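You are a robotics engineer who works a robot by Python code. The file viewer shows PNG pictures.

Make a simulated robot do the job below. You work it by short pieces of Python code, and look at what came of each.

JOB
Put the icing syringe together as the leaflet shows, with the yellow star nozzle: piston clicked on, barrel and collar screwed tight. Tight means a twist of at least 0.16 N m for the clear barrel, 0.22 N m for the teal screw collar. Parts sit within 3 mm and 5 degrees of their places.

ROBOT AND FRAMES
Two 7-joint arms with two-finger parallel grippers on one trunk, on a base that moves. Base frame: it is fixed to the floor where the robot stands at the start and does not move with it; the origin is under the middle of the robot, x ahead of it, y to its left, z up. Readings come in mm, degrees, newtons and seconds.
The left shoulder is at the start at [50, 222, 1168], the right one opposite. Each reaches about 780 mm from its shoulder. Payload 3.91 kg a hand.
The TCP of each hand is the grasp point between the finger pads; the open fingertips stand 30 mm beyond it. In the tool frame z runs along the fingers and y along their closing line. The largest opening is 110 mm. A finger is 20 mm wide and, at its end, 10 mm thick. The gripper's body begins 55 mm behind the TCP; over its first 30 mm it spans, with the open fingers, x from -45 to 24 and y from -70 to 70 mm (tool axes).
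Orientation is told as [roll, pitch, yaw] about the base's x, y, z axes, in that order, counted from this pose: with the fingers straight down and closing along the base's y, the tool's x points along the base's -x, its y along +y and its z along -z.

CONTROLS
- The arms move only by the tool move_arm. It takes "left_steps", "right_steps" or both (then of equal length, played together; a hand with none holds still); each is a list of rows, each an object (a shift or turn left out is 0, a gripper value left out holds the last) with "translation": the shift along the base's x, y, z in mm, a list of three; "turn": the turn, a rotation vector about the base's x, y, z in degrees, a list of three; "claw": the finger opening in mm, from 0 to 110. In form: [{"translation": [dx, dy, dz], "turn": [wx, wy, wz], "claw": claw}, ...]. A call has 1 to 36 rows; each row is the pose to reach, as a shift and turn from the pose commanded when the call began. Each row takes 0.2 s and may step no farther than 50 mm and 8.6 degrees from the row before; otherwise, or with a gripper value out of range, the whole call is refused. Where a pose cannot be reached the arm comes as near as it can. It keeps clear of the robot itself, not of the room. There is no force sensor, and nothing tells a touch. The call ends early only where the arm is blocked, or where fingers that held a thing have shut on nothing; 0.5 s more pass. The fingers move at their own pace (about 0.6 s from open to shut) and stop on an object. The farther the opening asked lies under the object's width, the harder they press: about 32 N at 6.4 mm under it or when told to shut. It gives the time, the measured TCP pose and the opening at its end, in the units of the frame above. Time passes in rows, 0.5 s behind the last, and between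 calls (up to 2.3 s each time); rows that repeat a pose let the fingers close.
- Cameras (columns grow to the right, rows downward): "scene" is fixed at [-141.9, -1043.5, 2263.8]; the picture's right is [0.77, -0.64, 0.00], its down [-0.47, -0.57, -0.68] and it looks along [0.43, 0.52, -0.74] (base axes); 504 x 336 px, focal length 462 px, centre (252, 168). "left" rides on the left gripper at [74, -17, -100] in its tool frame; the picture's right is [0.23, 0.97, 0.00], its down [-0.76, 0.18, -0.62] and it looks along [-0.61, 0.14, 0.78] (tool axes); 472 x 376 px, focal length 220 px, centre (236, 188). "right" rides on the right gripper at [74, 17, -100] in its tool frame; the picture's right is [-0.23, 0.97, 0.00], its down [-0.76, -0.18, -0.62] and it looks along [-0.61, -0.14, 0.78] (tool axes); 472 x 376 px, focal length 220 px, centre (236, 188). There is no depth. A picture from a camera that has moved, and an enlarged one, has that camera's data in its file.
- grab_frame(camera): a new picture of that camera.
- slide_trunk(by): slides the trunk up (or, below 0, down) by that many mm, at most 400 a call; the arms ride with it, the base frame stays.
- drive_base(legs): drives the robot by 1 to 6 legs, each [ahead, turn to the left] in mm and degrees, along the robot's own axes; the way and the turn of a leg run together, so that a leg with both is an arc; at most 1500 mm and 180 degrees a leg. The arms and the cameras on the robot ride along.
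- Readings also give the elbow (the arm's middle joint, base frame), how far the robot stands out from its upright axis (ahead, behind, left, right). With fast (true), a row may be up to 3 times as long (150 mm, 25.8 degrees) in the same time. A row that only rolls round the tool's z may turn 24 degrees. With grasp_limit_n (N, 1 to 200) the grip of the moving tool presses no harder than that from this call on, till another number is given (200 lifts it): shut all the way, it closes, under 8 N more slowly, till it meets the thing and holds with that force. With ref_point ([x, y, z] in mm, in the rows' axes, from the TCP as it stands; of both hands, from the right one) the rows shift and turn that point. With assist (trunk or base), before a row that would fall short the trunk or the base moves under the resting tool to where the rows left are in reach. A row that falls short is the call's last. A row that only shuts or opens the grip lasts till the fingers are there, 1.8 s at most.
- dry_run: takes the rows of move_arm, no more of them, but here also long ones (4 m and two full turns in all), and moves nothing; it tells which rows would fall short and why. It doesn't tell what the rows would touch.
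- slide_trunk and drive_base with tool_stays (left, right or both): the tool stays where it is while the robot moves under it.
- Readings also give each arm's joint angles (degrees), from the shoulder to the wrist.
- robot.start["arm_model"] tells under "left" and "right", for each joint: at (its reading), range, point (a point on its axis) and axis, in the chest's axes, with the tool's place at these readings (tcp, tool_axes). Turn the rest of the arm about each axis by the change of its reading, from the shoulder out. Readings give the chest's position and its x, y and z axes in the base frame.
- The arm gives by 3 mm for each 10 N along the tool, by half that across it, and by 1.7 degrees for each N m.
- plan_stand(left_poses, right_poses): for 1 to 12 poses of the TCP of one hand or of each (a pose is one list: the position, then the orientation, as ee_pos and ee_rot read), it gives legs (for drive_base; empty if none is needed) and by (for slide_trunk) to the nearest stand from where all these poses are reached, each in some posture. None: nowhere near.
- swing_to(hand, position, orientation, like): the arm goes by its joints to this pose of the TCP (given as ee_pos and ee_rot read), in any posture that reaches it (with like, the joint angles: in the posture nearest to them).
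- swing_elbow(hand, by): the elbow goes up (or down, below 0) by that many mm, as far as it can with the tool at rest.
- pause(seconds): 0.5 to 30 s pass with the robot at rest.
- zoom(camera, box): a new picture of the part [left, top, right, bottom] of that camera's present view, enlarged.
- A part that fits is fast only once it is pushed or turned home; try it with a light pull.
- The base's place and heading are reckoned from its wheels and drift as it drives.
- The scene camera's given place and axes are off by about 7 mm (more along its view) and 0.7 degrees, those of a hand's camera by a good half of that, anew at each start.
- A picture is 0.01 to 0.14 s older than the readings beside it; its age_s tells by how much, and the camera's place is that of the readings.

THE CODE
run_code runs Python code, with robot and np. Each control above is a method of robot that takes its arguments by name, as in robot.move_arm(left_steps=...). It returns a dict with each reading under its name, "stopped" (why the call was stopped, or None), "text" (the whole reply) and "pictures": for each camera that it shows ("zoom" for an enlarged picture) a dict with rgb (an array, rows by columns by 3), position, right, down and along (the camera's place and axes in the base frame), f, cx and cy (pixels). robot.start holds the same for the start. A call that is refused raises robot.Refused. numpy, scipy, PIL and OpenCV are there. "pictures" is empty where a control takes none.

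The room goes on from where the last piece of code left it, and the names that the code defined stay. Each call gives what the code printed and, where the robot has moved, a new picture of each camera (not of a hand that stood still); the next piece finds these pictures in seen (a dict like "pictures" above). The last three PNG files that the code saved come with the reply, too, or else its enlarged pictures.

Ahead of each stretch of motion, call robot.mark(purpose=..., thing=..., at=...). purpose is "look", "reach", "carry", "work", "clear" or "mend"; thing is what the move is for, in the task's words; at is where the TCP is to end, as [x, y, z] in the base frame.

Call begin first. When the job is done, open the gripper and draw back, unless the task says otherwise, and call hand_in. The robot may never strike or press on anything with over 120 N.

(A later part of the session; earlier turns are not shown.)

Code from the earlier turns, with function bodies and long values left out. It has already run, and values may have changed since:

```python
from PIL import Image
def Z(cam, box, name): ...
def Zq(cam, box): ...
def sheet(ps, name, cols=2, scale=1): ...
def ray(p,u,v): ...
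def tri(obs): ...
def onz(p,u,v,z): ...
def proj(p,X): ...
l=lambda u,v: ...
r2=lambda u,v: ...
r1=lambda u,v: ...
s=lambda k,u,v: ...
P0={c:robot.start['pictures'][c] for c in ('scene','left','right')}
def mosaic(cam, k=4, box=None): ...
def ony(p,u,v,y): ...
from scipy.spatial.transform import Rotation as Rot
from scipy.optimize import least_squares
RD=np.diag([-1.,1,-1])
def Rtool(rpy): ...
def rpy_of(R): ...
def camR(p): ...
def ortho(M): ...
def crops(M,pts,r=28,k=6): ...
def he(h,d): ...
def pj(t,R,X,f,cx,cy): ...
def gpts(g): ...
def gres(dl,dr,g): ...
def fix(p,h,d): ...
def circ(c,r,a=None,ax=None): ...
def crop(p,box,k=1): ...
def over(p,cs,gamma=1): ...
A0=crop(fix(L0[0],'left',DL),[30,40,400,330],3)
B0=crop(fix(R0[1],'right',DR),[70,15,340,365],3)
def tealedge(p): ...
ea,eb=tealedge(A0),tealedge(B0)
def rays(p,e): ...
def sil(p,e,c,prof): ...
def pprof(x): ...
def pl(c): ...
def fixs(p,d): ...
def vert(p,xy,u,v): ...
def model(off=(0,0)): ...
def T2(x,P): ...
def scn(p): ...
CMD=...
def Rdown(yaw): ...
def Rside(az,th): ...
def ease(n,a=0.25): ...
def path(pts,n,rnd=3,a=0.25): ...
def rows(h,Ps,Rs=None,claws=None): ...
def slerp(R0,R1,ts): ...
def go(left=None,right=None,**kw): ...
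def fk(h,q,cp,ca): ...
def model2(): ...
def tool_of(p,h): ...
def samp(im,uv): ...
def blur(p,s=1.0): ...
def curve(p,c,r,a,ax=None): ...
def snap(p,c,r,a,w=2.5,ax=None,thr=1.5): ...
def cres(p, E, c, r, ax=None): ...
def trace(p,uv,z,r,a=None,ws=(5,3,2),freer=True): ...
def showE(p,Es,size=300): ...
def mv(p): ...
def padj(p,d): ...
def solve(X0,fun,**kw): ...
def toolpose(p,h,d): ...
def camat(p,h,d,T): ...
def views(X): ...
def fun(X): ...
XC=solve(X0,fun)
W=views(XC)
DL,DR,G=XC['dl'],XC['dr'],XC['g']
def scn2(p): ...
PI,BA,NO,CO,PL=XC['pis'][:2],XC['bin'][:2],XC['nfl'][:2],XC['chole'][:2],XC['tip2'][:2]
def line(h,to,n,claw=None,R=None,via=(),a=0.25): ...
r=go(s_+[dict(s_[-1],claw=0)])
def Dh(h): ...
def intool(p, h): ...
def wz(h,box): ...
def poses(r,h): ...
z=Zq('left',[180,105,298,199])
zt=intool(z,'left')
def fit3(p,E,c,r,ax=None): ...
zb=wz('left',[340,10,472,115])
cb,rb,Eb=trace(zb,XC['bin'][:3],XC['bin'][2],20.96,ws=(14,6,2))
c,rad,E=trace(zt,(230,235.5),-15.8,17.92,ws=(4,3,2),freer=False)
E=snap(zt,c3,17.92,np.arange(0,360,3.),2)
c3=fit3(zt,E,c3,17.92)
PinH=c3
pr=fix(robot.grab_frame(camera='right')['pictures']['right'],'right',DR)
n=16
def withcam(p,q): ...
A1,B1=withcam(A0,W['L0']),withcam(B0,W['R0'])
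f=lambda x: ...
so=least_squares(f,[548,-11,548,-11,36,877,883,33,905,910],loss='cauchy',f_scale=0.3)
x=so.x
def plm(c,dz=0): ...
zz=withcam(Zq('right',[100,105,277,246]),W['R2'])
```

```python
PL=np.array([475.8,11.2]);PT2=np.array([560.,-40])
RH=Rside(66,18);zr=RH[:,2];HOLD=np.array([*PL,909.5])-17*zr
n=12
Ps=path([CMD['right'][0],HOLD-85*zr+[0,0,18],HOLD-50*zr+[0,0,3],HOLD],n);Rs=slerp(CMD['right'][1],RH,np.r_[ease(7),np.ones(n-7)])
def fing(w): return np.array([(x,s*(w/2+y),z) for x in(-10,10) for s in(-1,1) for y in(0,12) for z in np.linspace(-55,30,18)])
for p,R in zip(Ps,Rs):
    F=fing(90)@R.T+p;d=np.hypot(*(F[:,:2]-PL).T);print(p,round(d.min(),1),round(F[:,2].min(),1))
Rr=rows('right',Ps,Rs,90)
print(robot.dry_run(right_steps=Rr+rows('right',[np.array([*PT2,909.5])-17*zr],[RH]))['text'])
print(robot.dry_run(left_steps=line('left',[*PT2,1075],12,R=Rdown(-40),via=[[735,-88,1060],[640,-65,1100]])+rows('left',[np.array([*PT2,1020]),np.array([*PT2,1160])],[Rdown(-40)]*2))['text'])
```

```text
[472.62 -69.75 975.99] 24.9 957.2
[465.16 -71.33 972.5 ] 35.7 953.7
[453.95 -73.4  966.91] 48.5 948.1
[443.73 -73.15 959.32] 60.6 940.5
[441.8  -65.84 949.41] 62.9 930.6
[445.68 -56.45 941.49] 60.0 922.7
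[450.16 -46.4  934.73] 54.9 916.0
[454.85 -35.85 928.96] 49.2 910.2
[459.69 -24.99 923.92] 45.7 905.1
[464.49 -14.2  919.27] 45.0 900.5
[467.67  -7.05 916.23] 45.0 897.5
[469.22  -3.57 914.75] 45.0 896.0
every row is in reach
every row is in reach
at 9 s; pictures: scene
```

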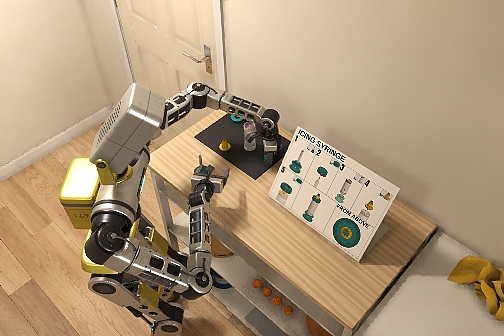

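```python
robot.mark(purpose='reach',thing='plunger of the icing syringe',at=[*map(float,HOLD)])
r=go(right=Rr)
poses(r,'right')
zz=wz('right',[140,90,340,250]);Image.fromarray(over(crop(zz,[0,0,472,376],2.5),plm(PL),.8)).save('o.png')
```

```text
left cmd [737.42 -86.28 917.5 ] [  0.   0. -35.] read [735.3, -87.3, 919.5] [0.0, 0.0, -35.0] grip 38.2 [86.1, 55.0, -95.6, 74.8, -89.8, 80.8, -154.3]
right cmd [469.22  -3.57 914.75] [  -0.   72. -114.] read [471.9, -0.8, 916.9] [-0.3, 72.2, -114.3] grip 90.1 [82.3, -10.3, -120.8, 86.9, -122.7, -12.7, 23.5]
stopped None chest [101.1, -39.1, 1168.3] t 12.2
right cmd [469.22  -3.57 914.75] read [471.9, -0.8, 916.9] cam [470.76  -2.34 916.39] [  -0.21   72.12 -114.15] fk [470.39  -1.48 916.9 ] [  -0.18   72.01 -114.07]
at 12 s; pictures: scene, right, o.png
```

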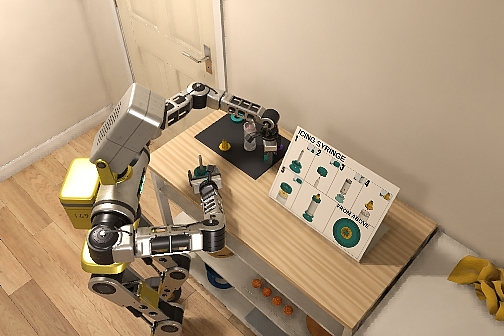

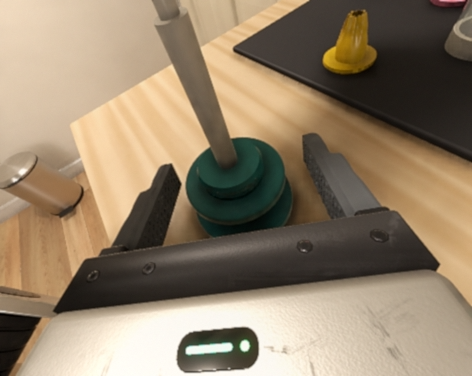

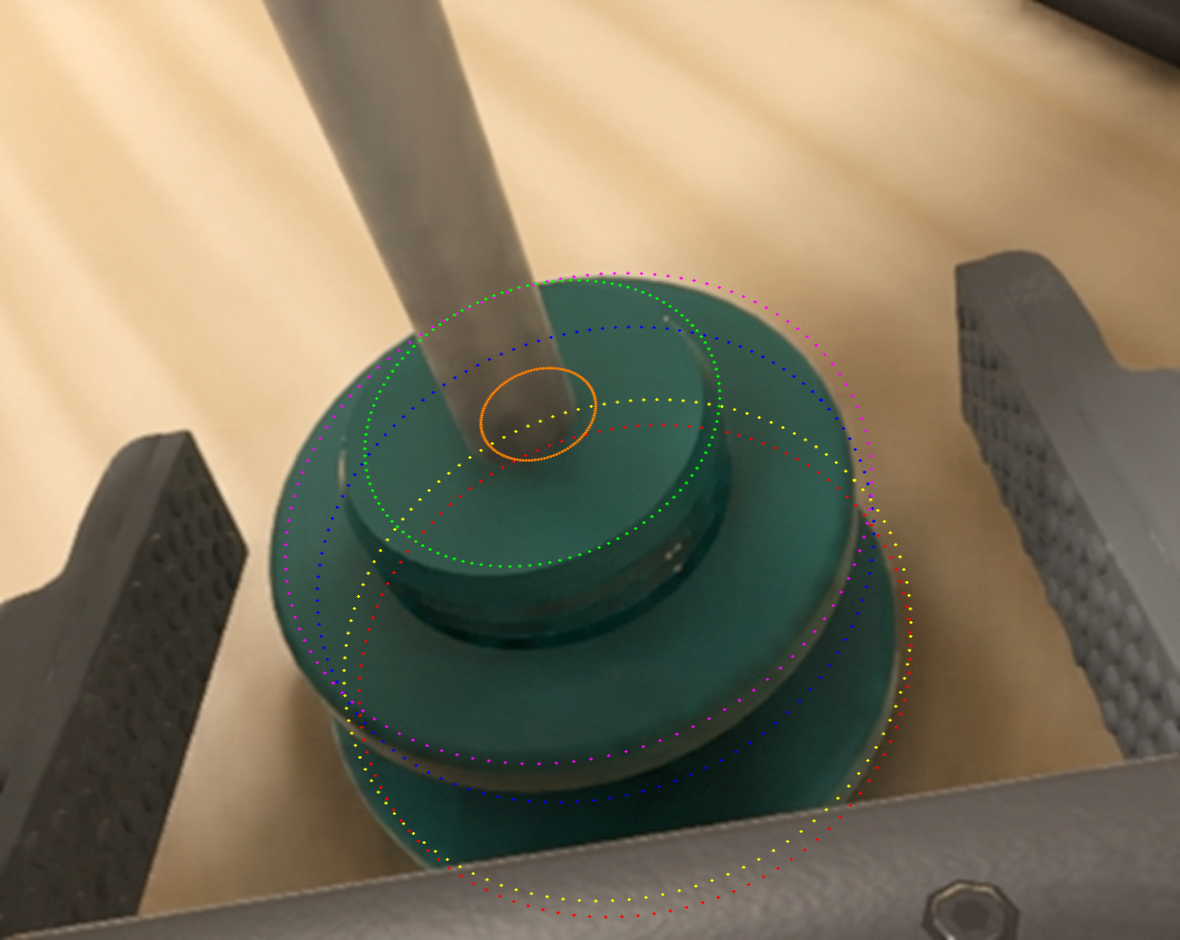

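```python
CMD['right'][0]=np.array([471.0,-1.7,916.6])
lat=np.array([-0.914,0.407,0])
to=CMD['right'][0]+2.5*lat+[0,0,-1.5]
s_=rows('right',[to],None,80)
r=go(right=s_+[dict(s_[-1],claw=0)])
poses(r,'right')
zz=wz('right',[140,90,340,250]);Image.fromarray(over(crop(zz,[0,0,472,376],2.5),plm(PL),.8)).save('o.png'); ZG0=Zq('right',[110,0,346,188])
```

```text
left cmd [737.42 -86.28 917.5 ] [  0.   0. -35.] read [735.4, -87.3, 919.5] [0.0, -0.1, -35.0] grip 38.2 [86.1, 55.0, -95.6, 74.8, -89.8, 80.8, -154.3]
right cmd [468.71  -0.68 915.1 ] [  -0.   72. -114.] read [468.7, -1.9, 916.4] [0.1, 72.1, -113.8] grip 64.3 [81.6, -9.7, -120.3, 87.6, -122.7, -12.0, 22.5]
stopped None chest [102.3, -38.9, 1167.9] t 13.2
right cmd [468.71  -0.68 915.1 ] read [468.7, -1.9, 916.4] cam [469.22  -1.51 915.29] [   0.45   72.16 -113.52] fk [467.42  -1.22 916.23] [   0.06   72.1  -113.86]
at 13 s; pictures: scene, right, o.png
```

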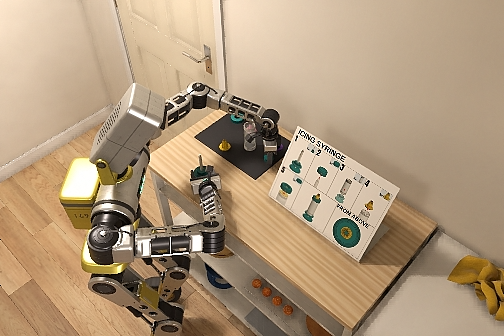

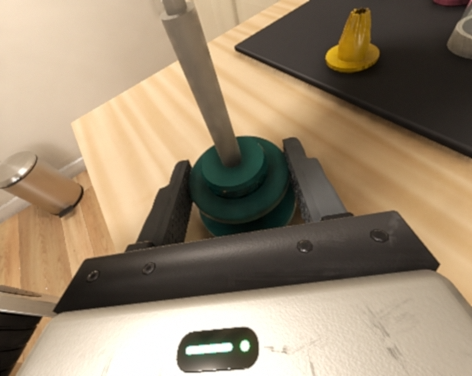

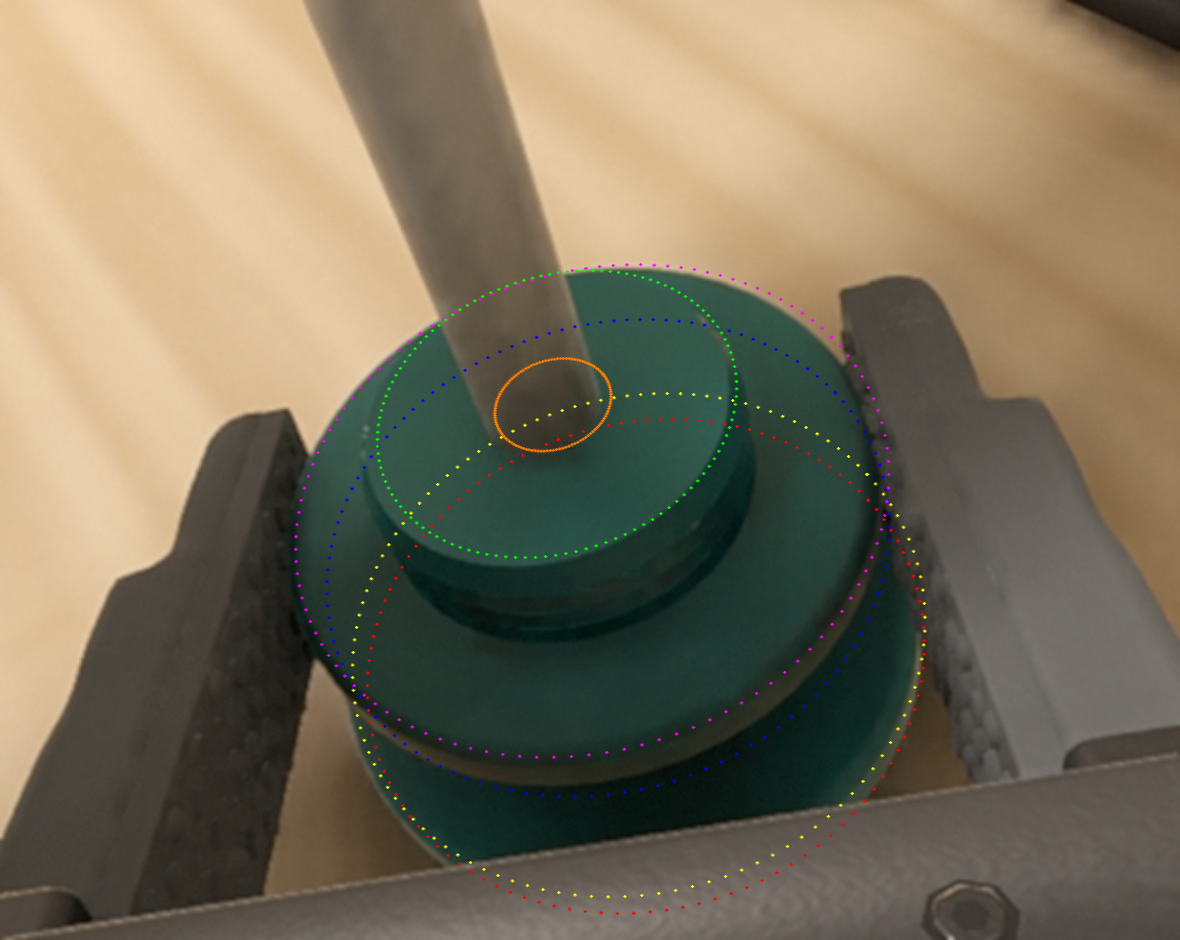

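```python
PL=np.array([475.,11.5]);p0=CMD['right'][0].copy();d=np.array([*(PT2-PL),0])
n=13
Rr=line('right',p0+d+[0,0,-1.2],10,via=[p0+[0,0,14],p0+d+[0,0,14]],a=.35);Rr=Rr+[Rr[-1]]*(n-10)
hov=np.array([PT2[0]+22,PT2[1]-9,1068])
Lr=line('left',hov,n,via=[[735,-87,1040],[670,-70,1095]])
robot.mark(purpose='carry',thing='piston',at=[560.,-40.,1033.])
r=go(Lr,Rr);PL=PT2.copy()
poses(r,'left');poses(r,'right')
zl=wz('left',[160,40,320,168]);zs=scn2(Zq('scene',[200,125,263,185]));ZG1=Zq('right',[110,0,346,188])
sheet([over(crop(zl,[0,0,472,376],2),plm(PL),.8),over(crop(zs,[0,0,472,336],2),plm(PL)),crop(ZG0,[0,0,472,376],2),crop(ZG1,[0,0,472,376],2)],'o.png')
```

```text
left cmd [ 582.  -49. 1068.] [  0.   0. -35.] read [576.9, -48.5, 1068.6] [0.1, -0.1, -35.0] grip 38.2 [104.3, 70.8, -88.4, 117.2, -78.9, 101.2, -126.7]
right cmd [553.71 -52.18 913.9 ] [  -0.   72. -114.] read [555.3, -51.2, 915.9] [0.2, 72.1, -113.8] grip 64.3 [86.6, -19.1, -131.4, 61.3, -135.7, -33.5, 49.8]
stopped None chest [102.6, -39.4, 1169.0] t 16.2
left cmd [ 582.  -49. 1068.] read [576.9, -48.5, 1068.6] cam [ 580.04  -50.21 1066.64] [  0.06  -0.1  -35.06] fk [ 577.41  -50.36 1067.8 ] [  0.09  -0.12 -35.01]
right cmd [553.71 -52.18 913.9 ] read [555.3, -51.2, 915.9] cam [555.11 -53.38 915.74] [   0.26   72.27 -113.63] fk [553.53 -51.47 915.7 ] [  -0.06   72.29 -113.92]
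at 16 s; pictures: scene, right, left, o.png
```

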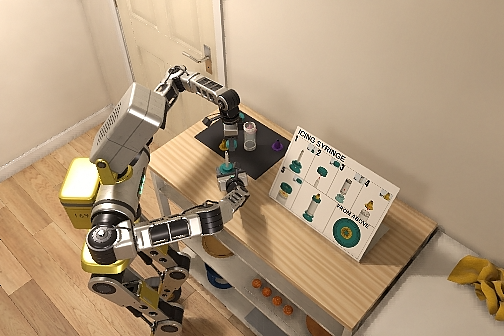

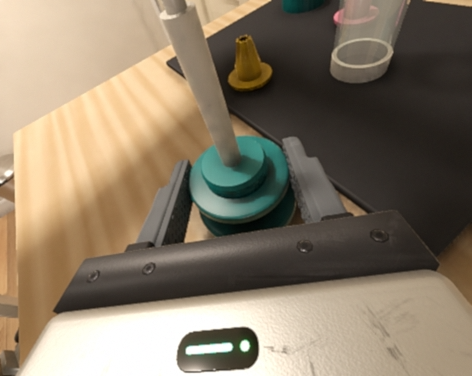

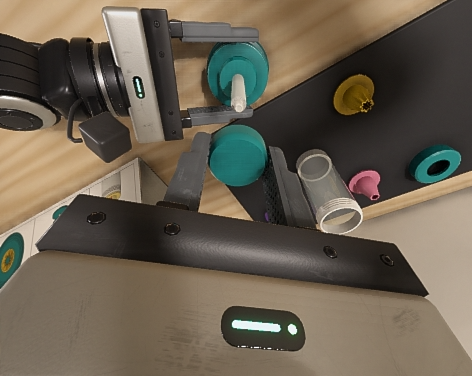

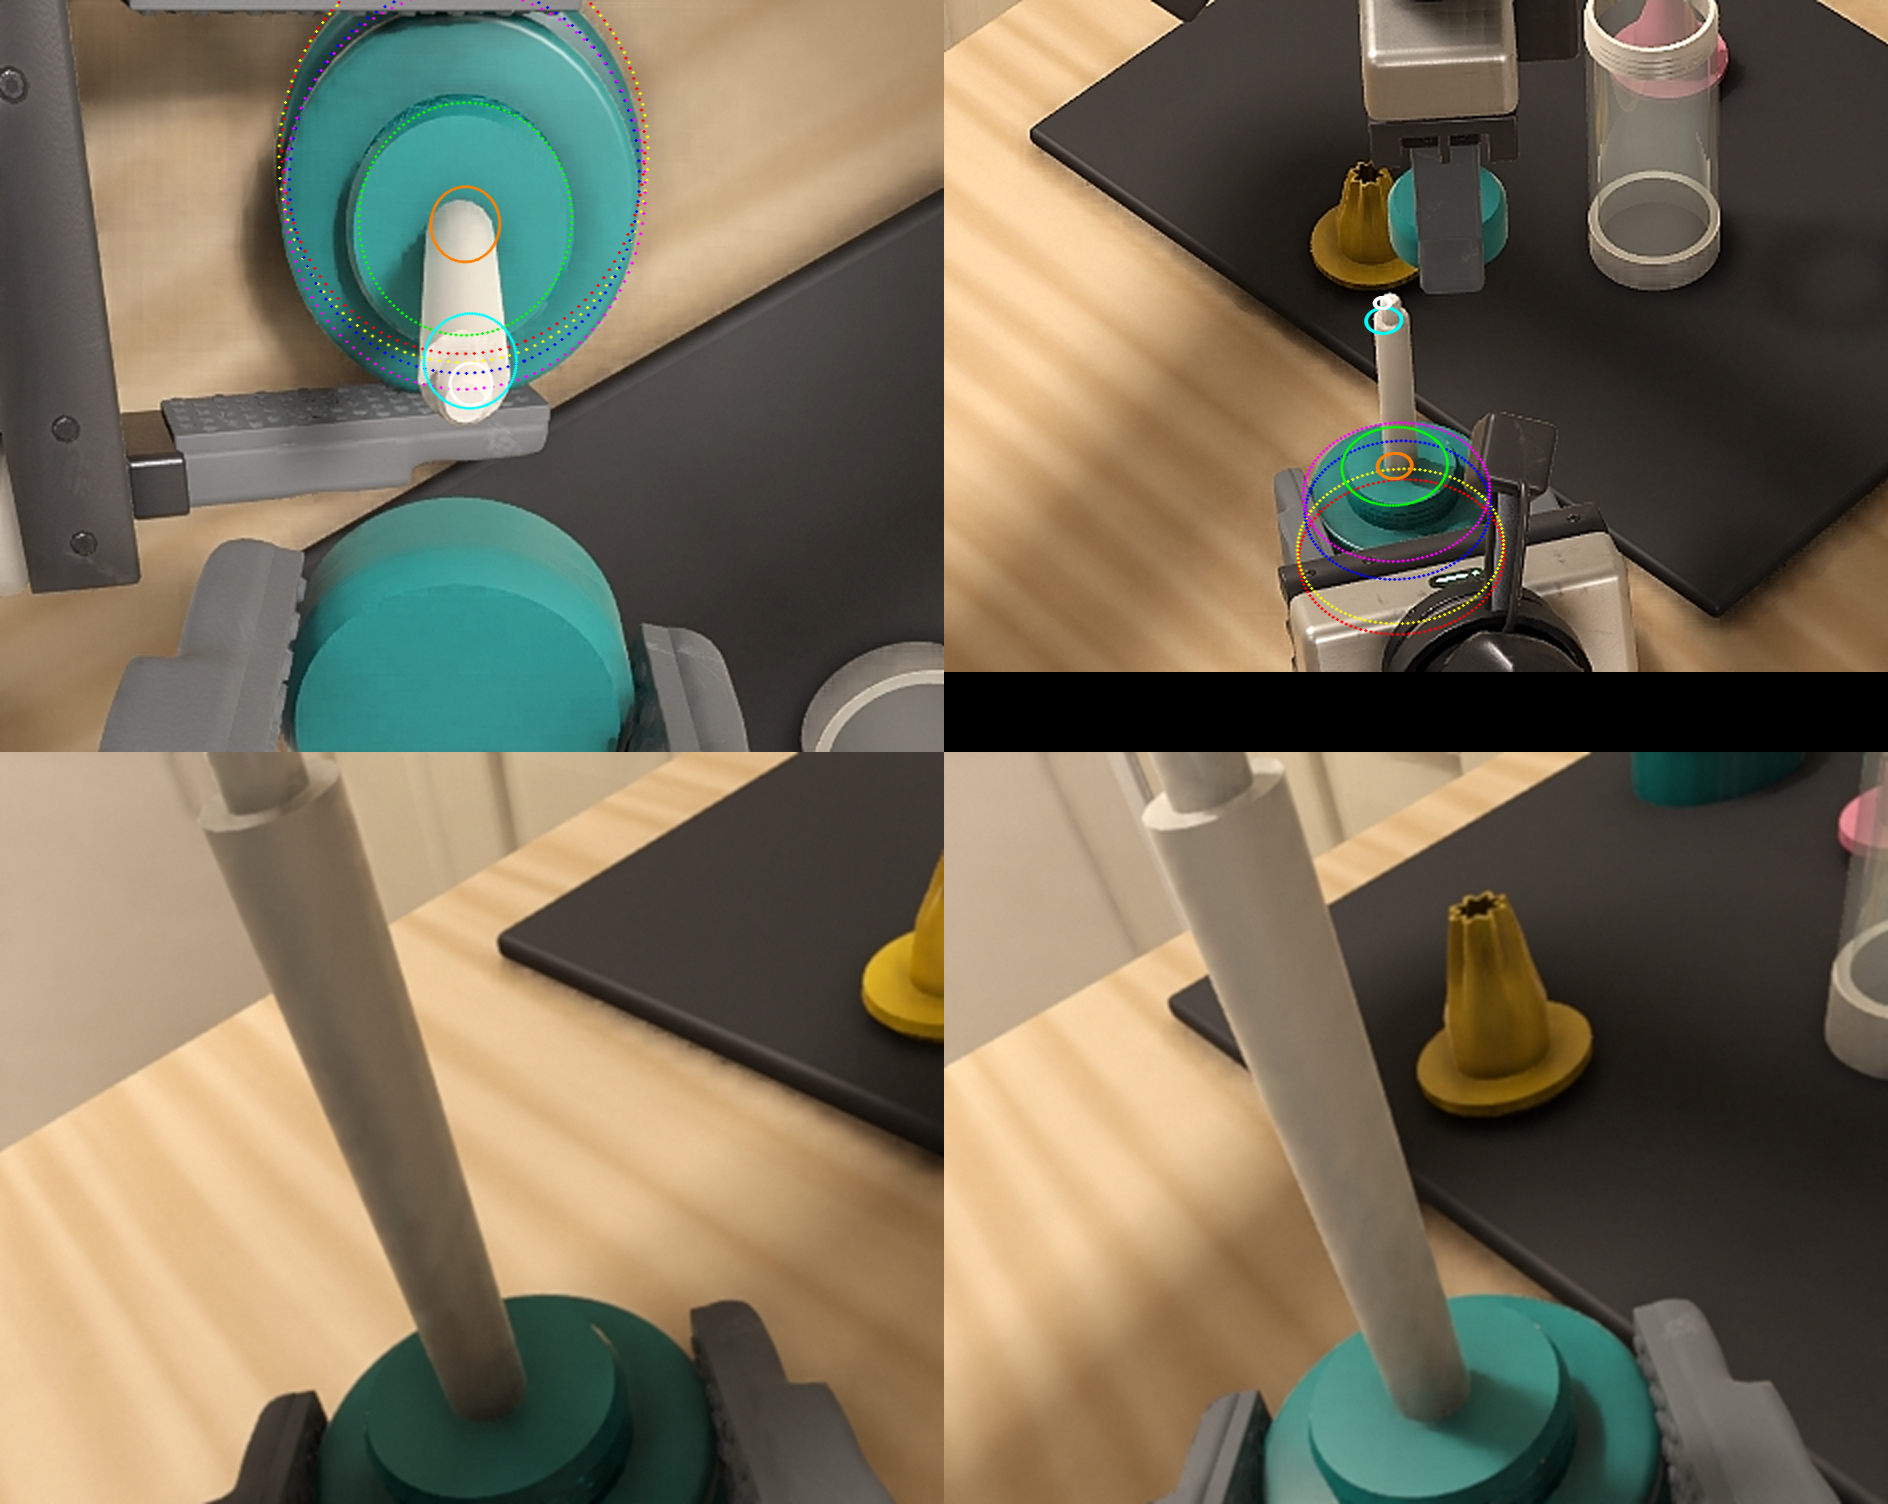

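```python
def curpose(r,h):
    p=Zq(h,[0,0,100,80]);a=fk(h,r[h+'_joint angles'],[102.5,-38.7,1168.7],r['chest axes']);t=tool_of(p,h)
    pos=(np.array(r[h+'_ee_pos'])+t[0]+a[0])/3;R=Rot.from_matrix([Rtool(r[h+'_ee_rot']),Rtool(t[1]),ortho(a[1])]).mean().as_matrix()
    return pos,R
BASE={h:dict(f=219.55,cx=236.,cy=188.) for h in('left','right')}
def zat(h,T,c,rad,mn=60):
    if h=='scene':b=scn2(P0['scene']);Wd,Hd=504,336
    else:b=camat(BASE[h],h,Dh(h),T);Wd,Hd=472,376
    uv=proj(b,circ(c,rad));m=(uv.max(0)+uv.min(0))/2;e=uv.max(0)-uv.min(0);w=min(max(mn,e[0]*1.25+6,(e[1]*1.25+6)*Wd/Hd),Wd);hh=w*Hd/Wd
    x0=float(np.clip(m[0]-w/2,0,Wd-w));y0=float(np.clip(m[1]-hh/2,0,Hd-hh))
    p=Zq(h,[x0,y0,x0+w,y0+hh]);return scn2(p) if h=='scene' else camat(p,h,Dh(h),T)
def search(p,c,r,a=None,rng=4,step=.25):
    # best edge score over shifts in the level plane, then snap
    if a is None:a=np.arange(0,360,4.)
    c=np.array(c,float);im=blur(p,1.5);uv,n=curve(p,c,r,a);Jx=curve(p,c+[1,0,0],r,a)[0]-uv;Jy=curve(p,c+[0,1,0],r,a)[0]-uv
    g=np.arange(-rng,rng+.01,step);dx,dy=[v.ravel() for v in np.meshgrid(g,g)];X=uv[None]+dx[:,None,None]*Jx[None]+dy[:,None,None]*Jy[None]
    sc=np.minimum(np.linalg.norm(samp(im,X+n*1.)-samp(im,X-n*1.),axis=-1),12).mean(1);k=sc.argmax()
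    return trace(p,c+[dx[k],dy[k],0],c[2],r,a,ws=(3,2,2))
LM={k:XC[k].copy() for k in('bin','btop','nfl','chole')}
def locate(r,names,show=None,h='left',arcs={}):
    T=curpose(r,h);obs=[];ims=[]
    for n in names:
        p=zat(h,T,LM[n][:3],LM[n][3]);c,rad,E=search(p,LM[n][:3],LM[n][3],arcs.get(n));obs.append((n,p,E));ims.append(showE(p,[E],380));print(' ',n,c-LM[n][:3],round(rad-LM[n][3],2),len(E))
    def TT(x):return (T[0]+x[:3],Rot.from_rotvec(x[3:],degrees=True).as_matrix()@T[1])
    f=lambda x:np.concatenate([cres(camat(p,h,Dh(h),TT(x)),E[::3],LM[n][:3],LM[n][3])/p['f']*600 for n,p,E in obs]+[x[:3]/1.0,x[3:]/.07])
    so=least_squares(f,np.zeros(6));T1=TT(so.x);print('read',T[0],'seen',T1[0],rpy_of(T1[1]),'cmd',CMD[h][0],'cost',round(so.cost,1))
    return T1,ims
T,ims=locate(r,['bin','btop','nfl','chole'])
p=zat('left',T,[*PL,925.5],18.5);c,rad,E=search(p,[*PL,925.5],18.6);print('plug',c,rad);ims.append(showE(p,[E],380));plugL=(p,E)
pt=zat('left',T,[*PL,1007.6],6,40);ps_=zat('scene',None,[572,-45,1020],25,42)
zt=zat('left',(np.zeros(3),RD),PinH,21);c,rad,E=search(zt,PinH,17.92,rng=1.5);print('in hand',fit3(zt,E,c,17.92));ims.append(showE(zt,[E],380))
sheet(ims,'o.png',3);sheet([crop(pt,[0,0,472,376],2),crop(ps_,[0,0,504,336],2)],'o2.png');T3=T
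```

```text
bin [-1.98 -0.55  0.  ] -0.07 90
  btop [-2.33 -0.46  0.  ] -0.1 87
  nfl [-1.7  -1.09  0.  ] -0.15 79
  chole [-2.32 -0.89  0.  ] 0.2 89
read [ 578.48  -49.56 1067.75] seen [ 579.67  -48.97 1068.63] [  0.09  -0.06 -35.12] cmd [ 582.  -49. 1068.] cost 8.3
plug [561.56 -40.4  925.5 ] 18.814769347797032
in hand [  1.5    0.4  -16.65]
at 16 s; pictures: o.png
```

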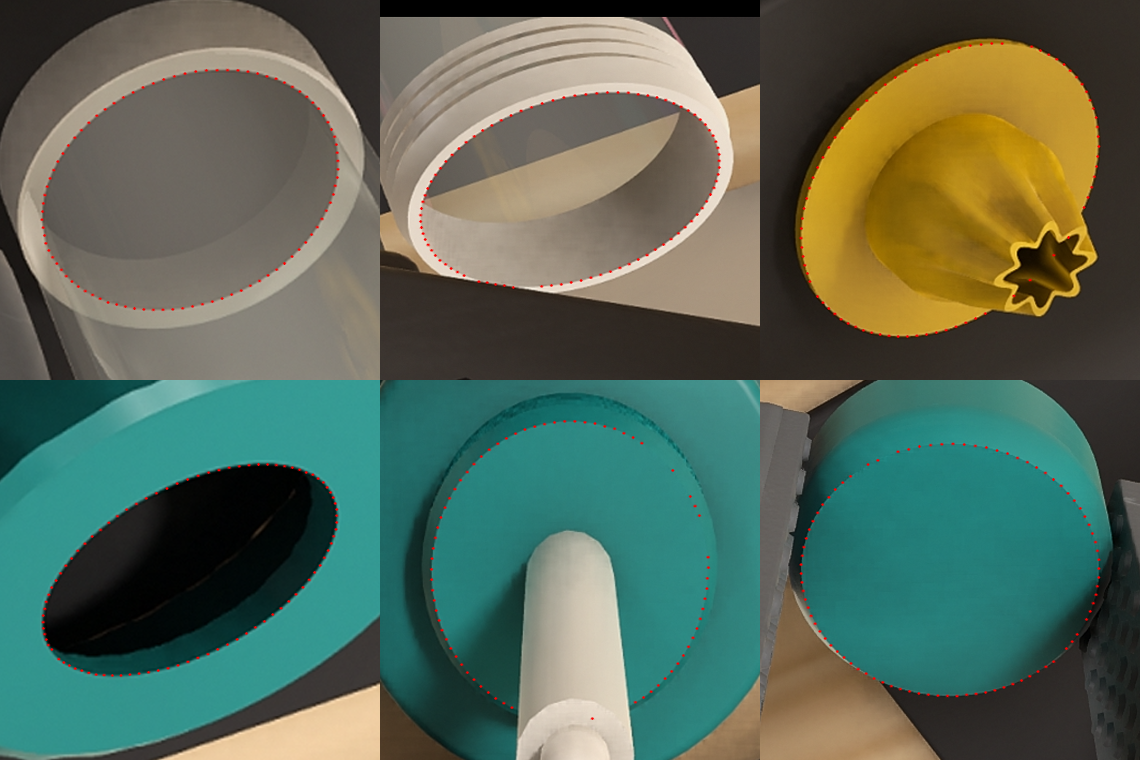

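View /workdir/runs/start0/o2.png

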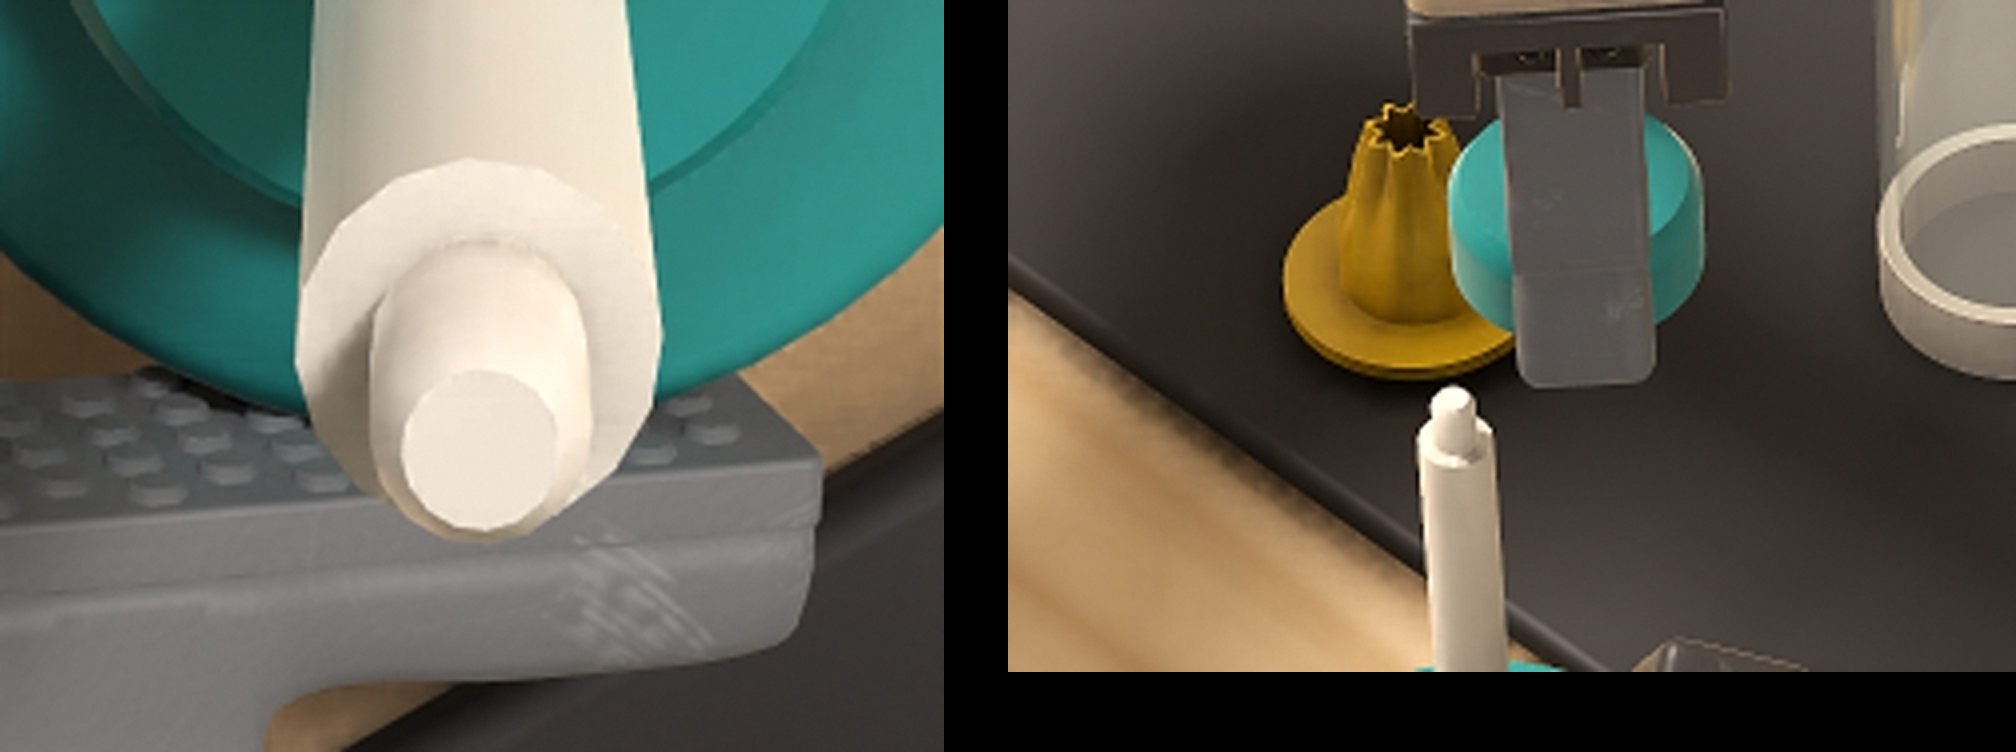

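```python
tipL=(pt,479.5/2,450/2);tipS=(ps_,(1453-1008)/2,399/2)
print(tri([tipL,tipS]),onz(*tipL,1007.6),onz(*tipL,1009),onz(*tipS,1009))
print('shoulder',tri([(pt,479.5/2,345/2),(ps_,(1456-1008)/2,441/2)]))
def inworld(T,c): return T[0]+T[1]@RD@np.array(c)
pc=inworld(T,PinH);print('piston',pc,'scene says',onz(ps_,(1577-1008)/2,237/2,pc[2]-11))
Image.fromarray(over(crop(ps_,[150,20,400,270],4),[circ(pc,17.92),circ(pc-[0,0,18],20),circ(pc-[0,0,4],20),circ(onz(*tipL,1009),2.5)])).save('a1.png')
```

```text
(array([ 562.4,  -40.6, 1008. ]), [0.4, 0.4]) [ 562.11  -40.57 1007.6 ] [ 561.66  -40.4  1009.  ] [ 562.28  -41.43 1009.  ]
shoulder (array([562.4, -40.5, 998.3]), [0.5, 0.5])
piston [ 581.1   -49.49 1052.08] scene says [ 580.88  -51.53 1041.08]
at 16 s; pictures: a1.png
```

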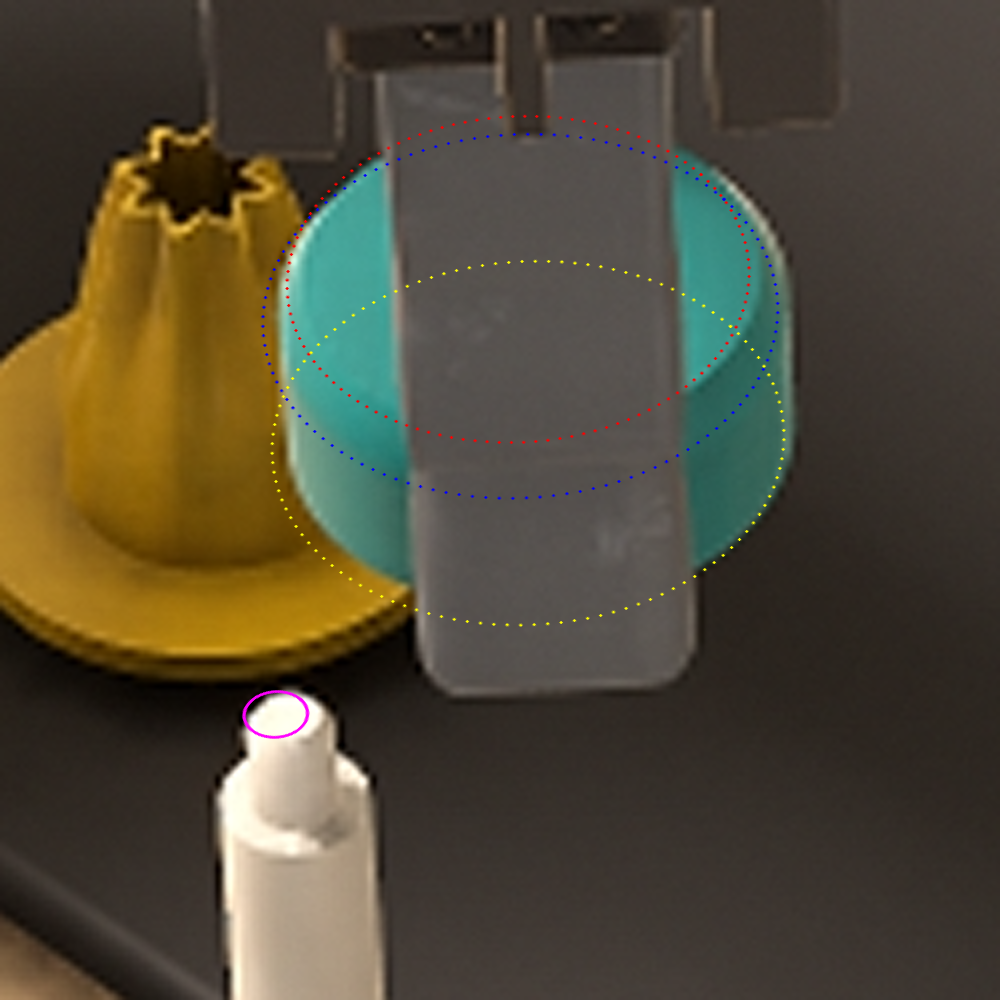

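```python
PL=np.array([561.65,-40.4]);LM['plug']=np.array([561.56,-40.4,925.5,18.81])
CMD['left'][0]=T[0].copy();off=pc-T[0]
to=np.array([*(PL-off[:2]),1045.6])
r=go(line('left',to,4,via=[to+[0,0,14]]))
T,ims=locate(r,['plug','bin','nfl','chole'],arcs=dict(plug=np.arange(50,270,3.)));pc=inworld(T,PinH);print('piston',pc,pc[:2]-PL)
ps_=zat('scene',None,[*PL,1010],25,42);SO=np.array([0.85,-0.7,0])
sheet(ims+[over(crop(ps_,[150,50,340,240],2),[circ(pc+SO,17.92),circ(pc+SO-[0,0,17],20),circ(pc+SO-[0,0,4],20),circ(SO+[*PL,970],6)])],'a2.png',3)
```

```text
left cmd [ 560.22  -39.88 1045.6 ] [  0.   0. -35.] read [560.6, -39.1, 1045.2] [0.1, 0.0, -35.0] grip 38.2 [101.8, 73.9, -89.2, 123.1, -80.6, 98.5, -124.3]
right cmd [553.71 -52.18 913.9 ] [  -0.   72. -114.] read [555.3, -51.2, 915.9] [0.2, 72.1, -113.8] grip 64.3 [86.6, -19.1, -131.4, 61.3, -135.7, -33.4, 49.8]
stopped None chest [102.6, -39.4, 1169.0] t 17.4
  plug [-0.68  0.08  0.  ] -0.04 64
  bin [-1.11  0.19  0.  ] -0.06 77
  nfl [-0.83 -0.3   0.  ] -0.12 77
  chole [-1.2   0.14  0.  ] 0.23 90
read [ 560.76  -39.57 1044.98] seen [ 561.31  -39.43 1045.68] [  0.05   0.07 -35.1 ] cmd [ 560.22  -39.88 1045.6 ] cost 7.5
piston [ 562.7   -39.94 1029.13] [1.05 0.46]
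at 17 s; pictures: scene, left, a2.png
```

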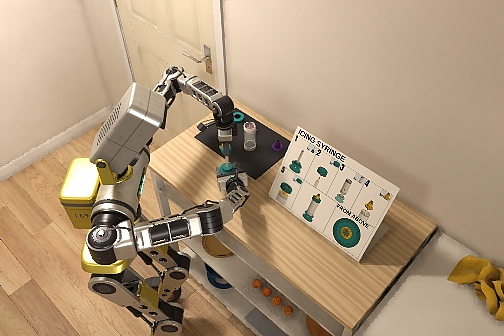

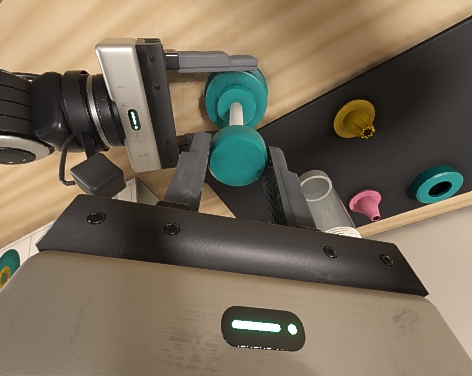

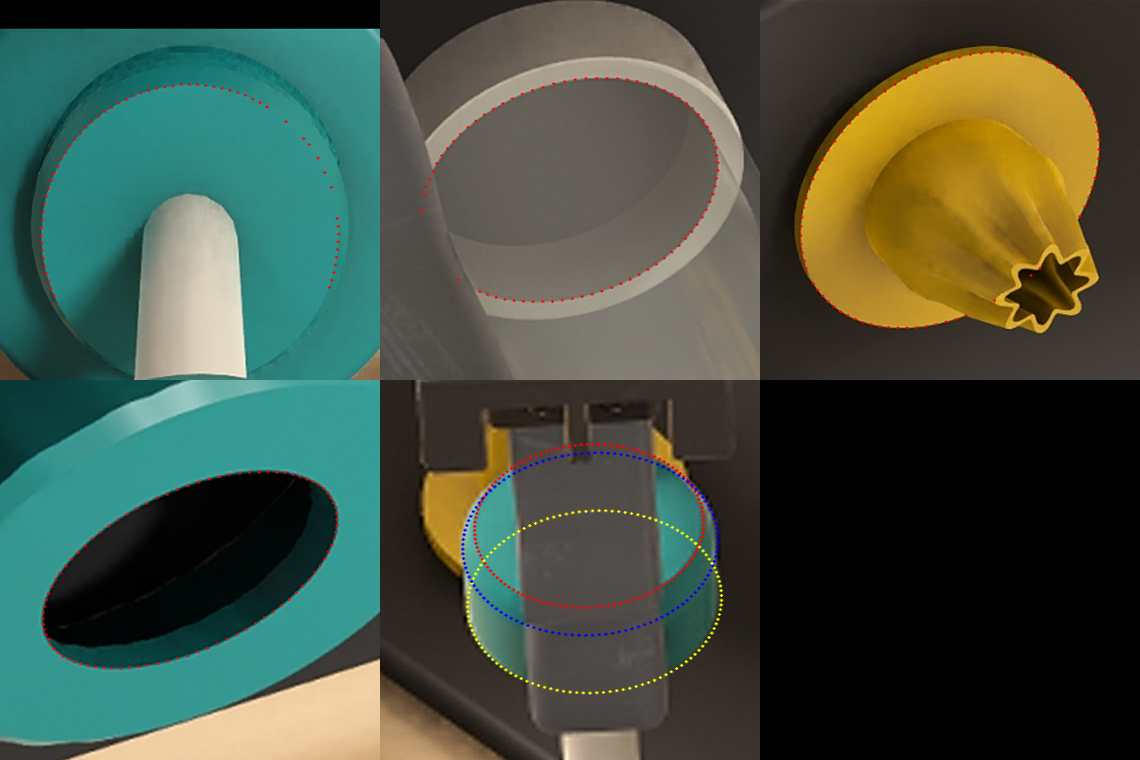

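```python
CMD['left'][0]=T[0].copy();p0=T[0]-[1.05,.46,0]
robot.mark(purpose='work',thing='piston',at=[float(p0[0]),float(p0[1]),1032.])
r=go(rows('left',[p0-[0,0,d] for d in(1.5,4,8,13)]))
ARC=dict(plug=np.arange(50,270,3.))
def pcheck(name):
    global T,pc
    T,ims=locate(r,['plug','nfl','chole'],arcs=ARC)
    zt=zat('left',(np.zeros(3),RD),PinH,21);c,rad,E=search(zt,PinH,17.92,rng=1.5);ph=fit3(zt,E,c,17.92);print('in hand',ph)
    pc=inworld(T,ph);print('piston',pc,pc[:2]-PL)
    sheet([Zq('right',[110,0,250,110]),zat('scene',None,[*PL,1000],25,42),zt],name,3,1.2)
pcheck('a3.png')
```

```text
left cmd [ 560.26  -39.89 1032.68] [  0.   0. -35.] read [559.1, -40.9, 1034.7] [0.1, -0.1, -35.0] grip 38.2 [100.2, 74.1, -89.8, 124.0, -82.2, 96.8, -124.0]
right cmd [553.71 -52.18 913.9 ] [  -0.   72. -114.] read [555.2, -51.2, 915.9] [0.3, 72.2, -113.7] grip 64.3 [86.6, -19.1, -131.4, 61.3, -135.7, -33.5, 49.7]
stopped None chest [102.7, -39.4, 1169.1] t 18.4
  plug [-0.41 -0.8   0.  ] -0.1 70
  nfl [-0.44 -1.61  0.  ] -0.18 80
  chole [-1.34 -1.63  0.  ] 0.18 90
read [ 559.63  -41.07 1033.43] seen [ 559.66  -40.07 1034.6 ] [  0.12  -0.03 -35.08] cmd [ 560.26  -39.89 1032.68] cost 10.0
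in hand [  1.5    0.39 -16.61]
piston [ 561.14  -40.58 1017.99] [-0.51 -0.18]
at 18 s; pictures: scene, left, a3.png
```

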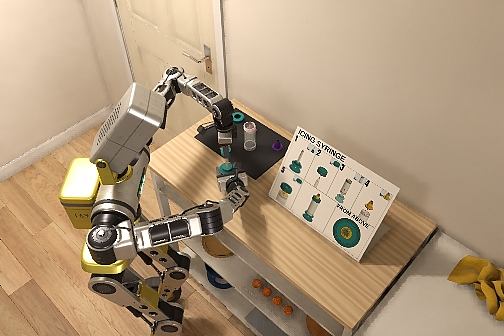

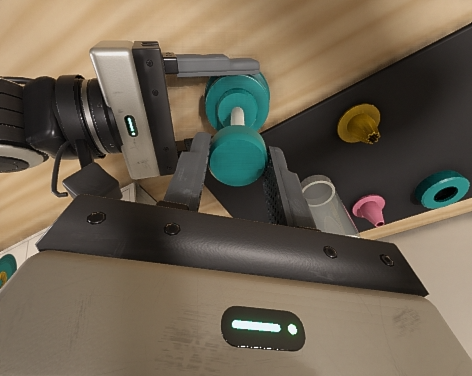

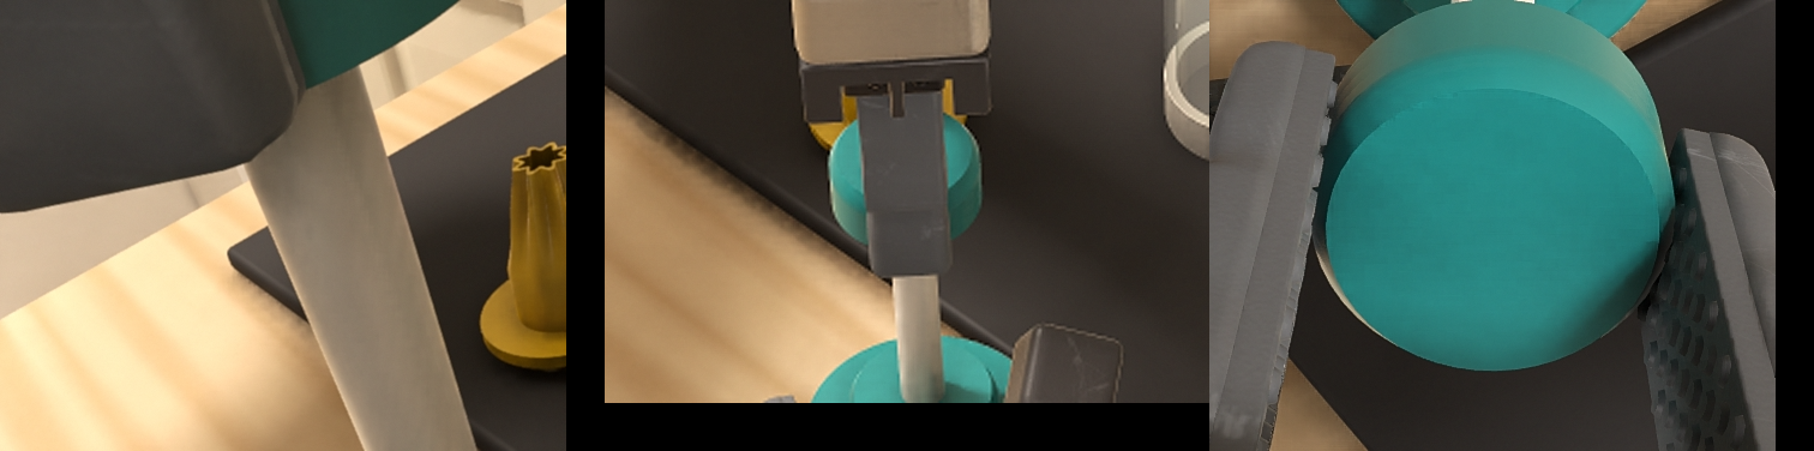

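```python
p0=CMD['left'][0].copy()
r=go(rows('left',[p0+[.3,.1,-d] for d in(3,6,8)]))
pcheck('a4.png')
```

```text
left cmd [ 560.56  -39.79 1024.68] [  0.   0. -35.] read [561.0, -40.7, 1032.8] [0.0, -0.3, -35.0] grip 38.3 [99.8, 74.3, -89.8, 123.8, -82.5, 96.4, -124.4]
right cmd [553.71 -52.18 913.9 ] [  -0.   72. -114.] read [555.0, -51.1, 915.9] [0.1, 72.2, -113.9] grip 64.3 [86.5, -19.2, -131.6, 61.0, -135.7, -33.6, 49.9]
stopped None chest [102.5, -39.4, 1169.3] t 19.2
  plug [-3.96  0.57  0.  ] 0.27 50
  nfl [ 0.31 -1.41  0.  ] -0.09 82
  chole [ 0.02 -0.97  0.  ] 0.25 90
read [ 560.54  -41.06 1032.01] seen [ 564.48  -41.26 1031.86] [ -0.14   0.06 -34.46] cmd [ 560.56  -39.79 1024.68] cost 301.4
in hand [  1.52   0.39 -16.64]
piston [ 565.92  -41.82 1015.22] [ 4.27 -1.42]
at 19 s; pictures: scene, a4.png
```

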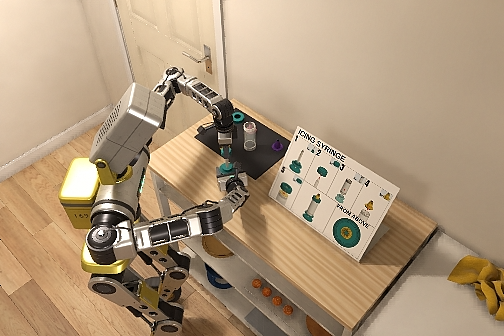

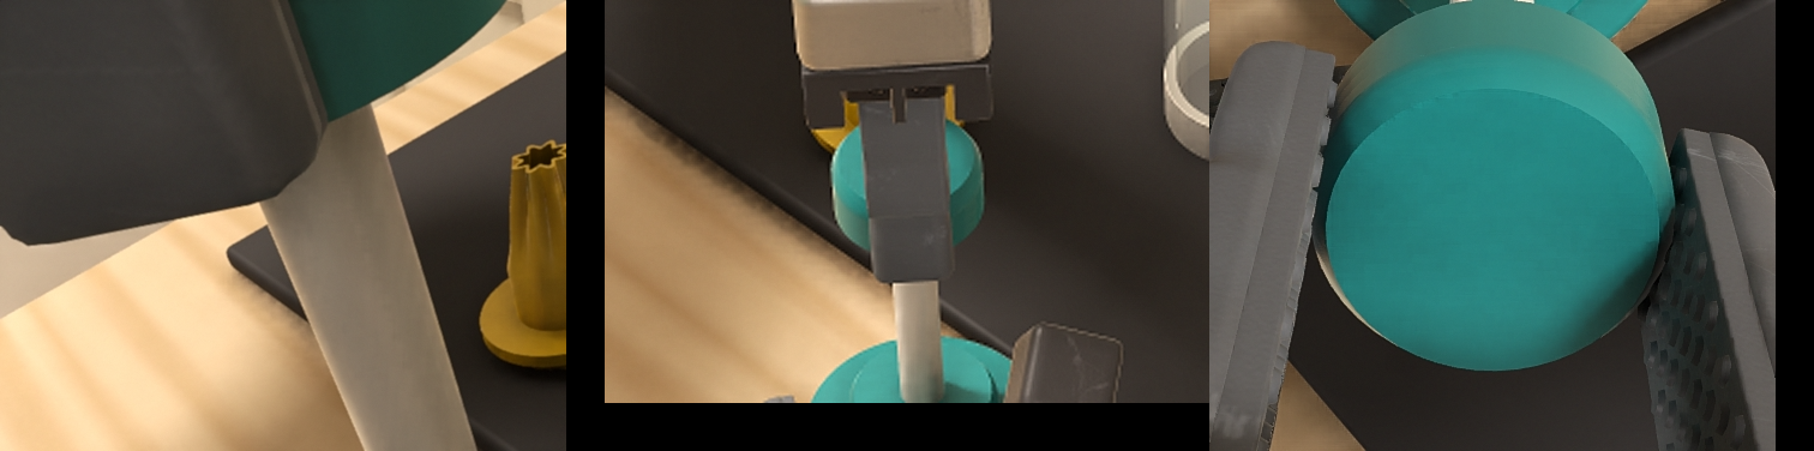

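```python
TR=curpose(r,'right')
a=camat(Zq('right',[110,0,250,110]),'right',DR,TR);g1=camat(ZG1,'right',DR,TR)
c,rad,E=search(g1,[*PL,925.5],18.8,np.arange(120,400,4.));print('plug in right cam',c,rad);PLR=c
sh=vert(g1,c[:2],(1213-944)/2,(793-752)/2);print('shoulder',sh)
p0=CMD['left'][0].copy()
r=go(rows('left',[p0+[0,0,d] for d in(5,8.5,10.3)]))
b=camat(Zq('right',[110,0,250,110]),'right',DR,TR)
cs=[circ([*PLR[:2],sh[2]],19.9)]
sheet([over(crop(a,[0,0,472,376],1.6),cs),over(crop(b,[0,0,472,376],1.6),cs)],'a5.png')
T,ims=locate(r,['nfl','chole'])
```

```text
plug in right cam [560.55 -39.01 925.5 ] 18.888492481958732
shoulder [560.39 -38.98 999.68]
left cmd [ 560.56  -39.79 1034.98] [  0.   0. -35.] read [561.0, -40.8, 1033.0] [0.1, -0.2, -35.0] grip 38.2 [99.9, 74.2, -89.6, 123.9, -82.3, 96.7, -124.1]
right cmd [553.71 -52.18 913.9 ] [  -0.   72. -114.] read [555.0, -51.1, 916.0] [0.0, 72.3, -113.9] grip 64.3 [86.7, -19.0, -131.4, 61.5, -135.6, -33.4, 49.7]
stopped None chest [103.2, -39.0, 1168.9] t 20.0
  nfl [-0.19 -0.94  0.  ] -0.13 78
  chole [-0.71 -0.5   0.  ] 0.23 90
read [ 560.51  -40.92 1031.86] seen [ 560.31  -40.03 1032.19] [  0.06  -0.08 -35.13] cmd [ 560.56  -39.79 1034.98] cost 7.3
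at 20 s; pictures: scene, a5.png
```

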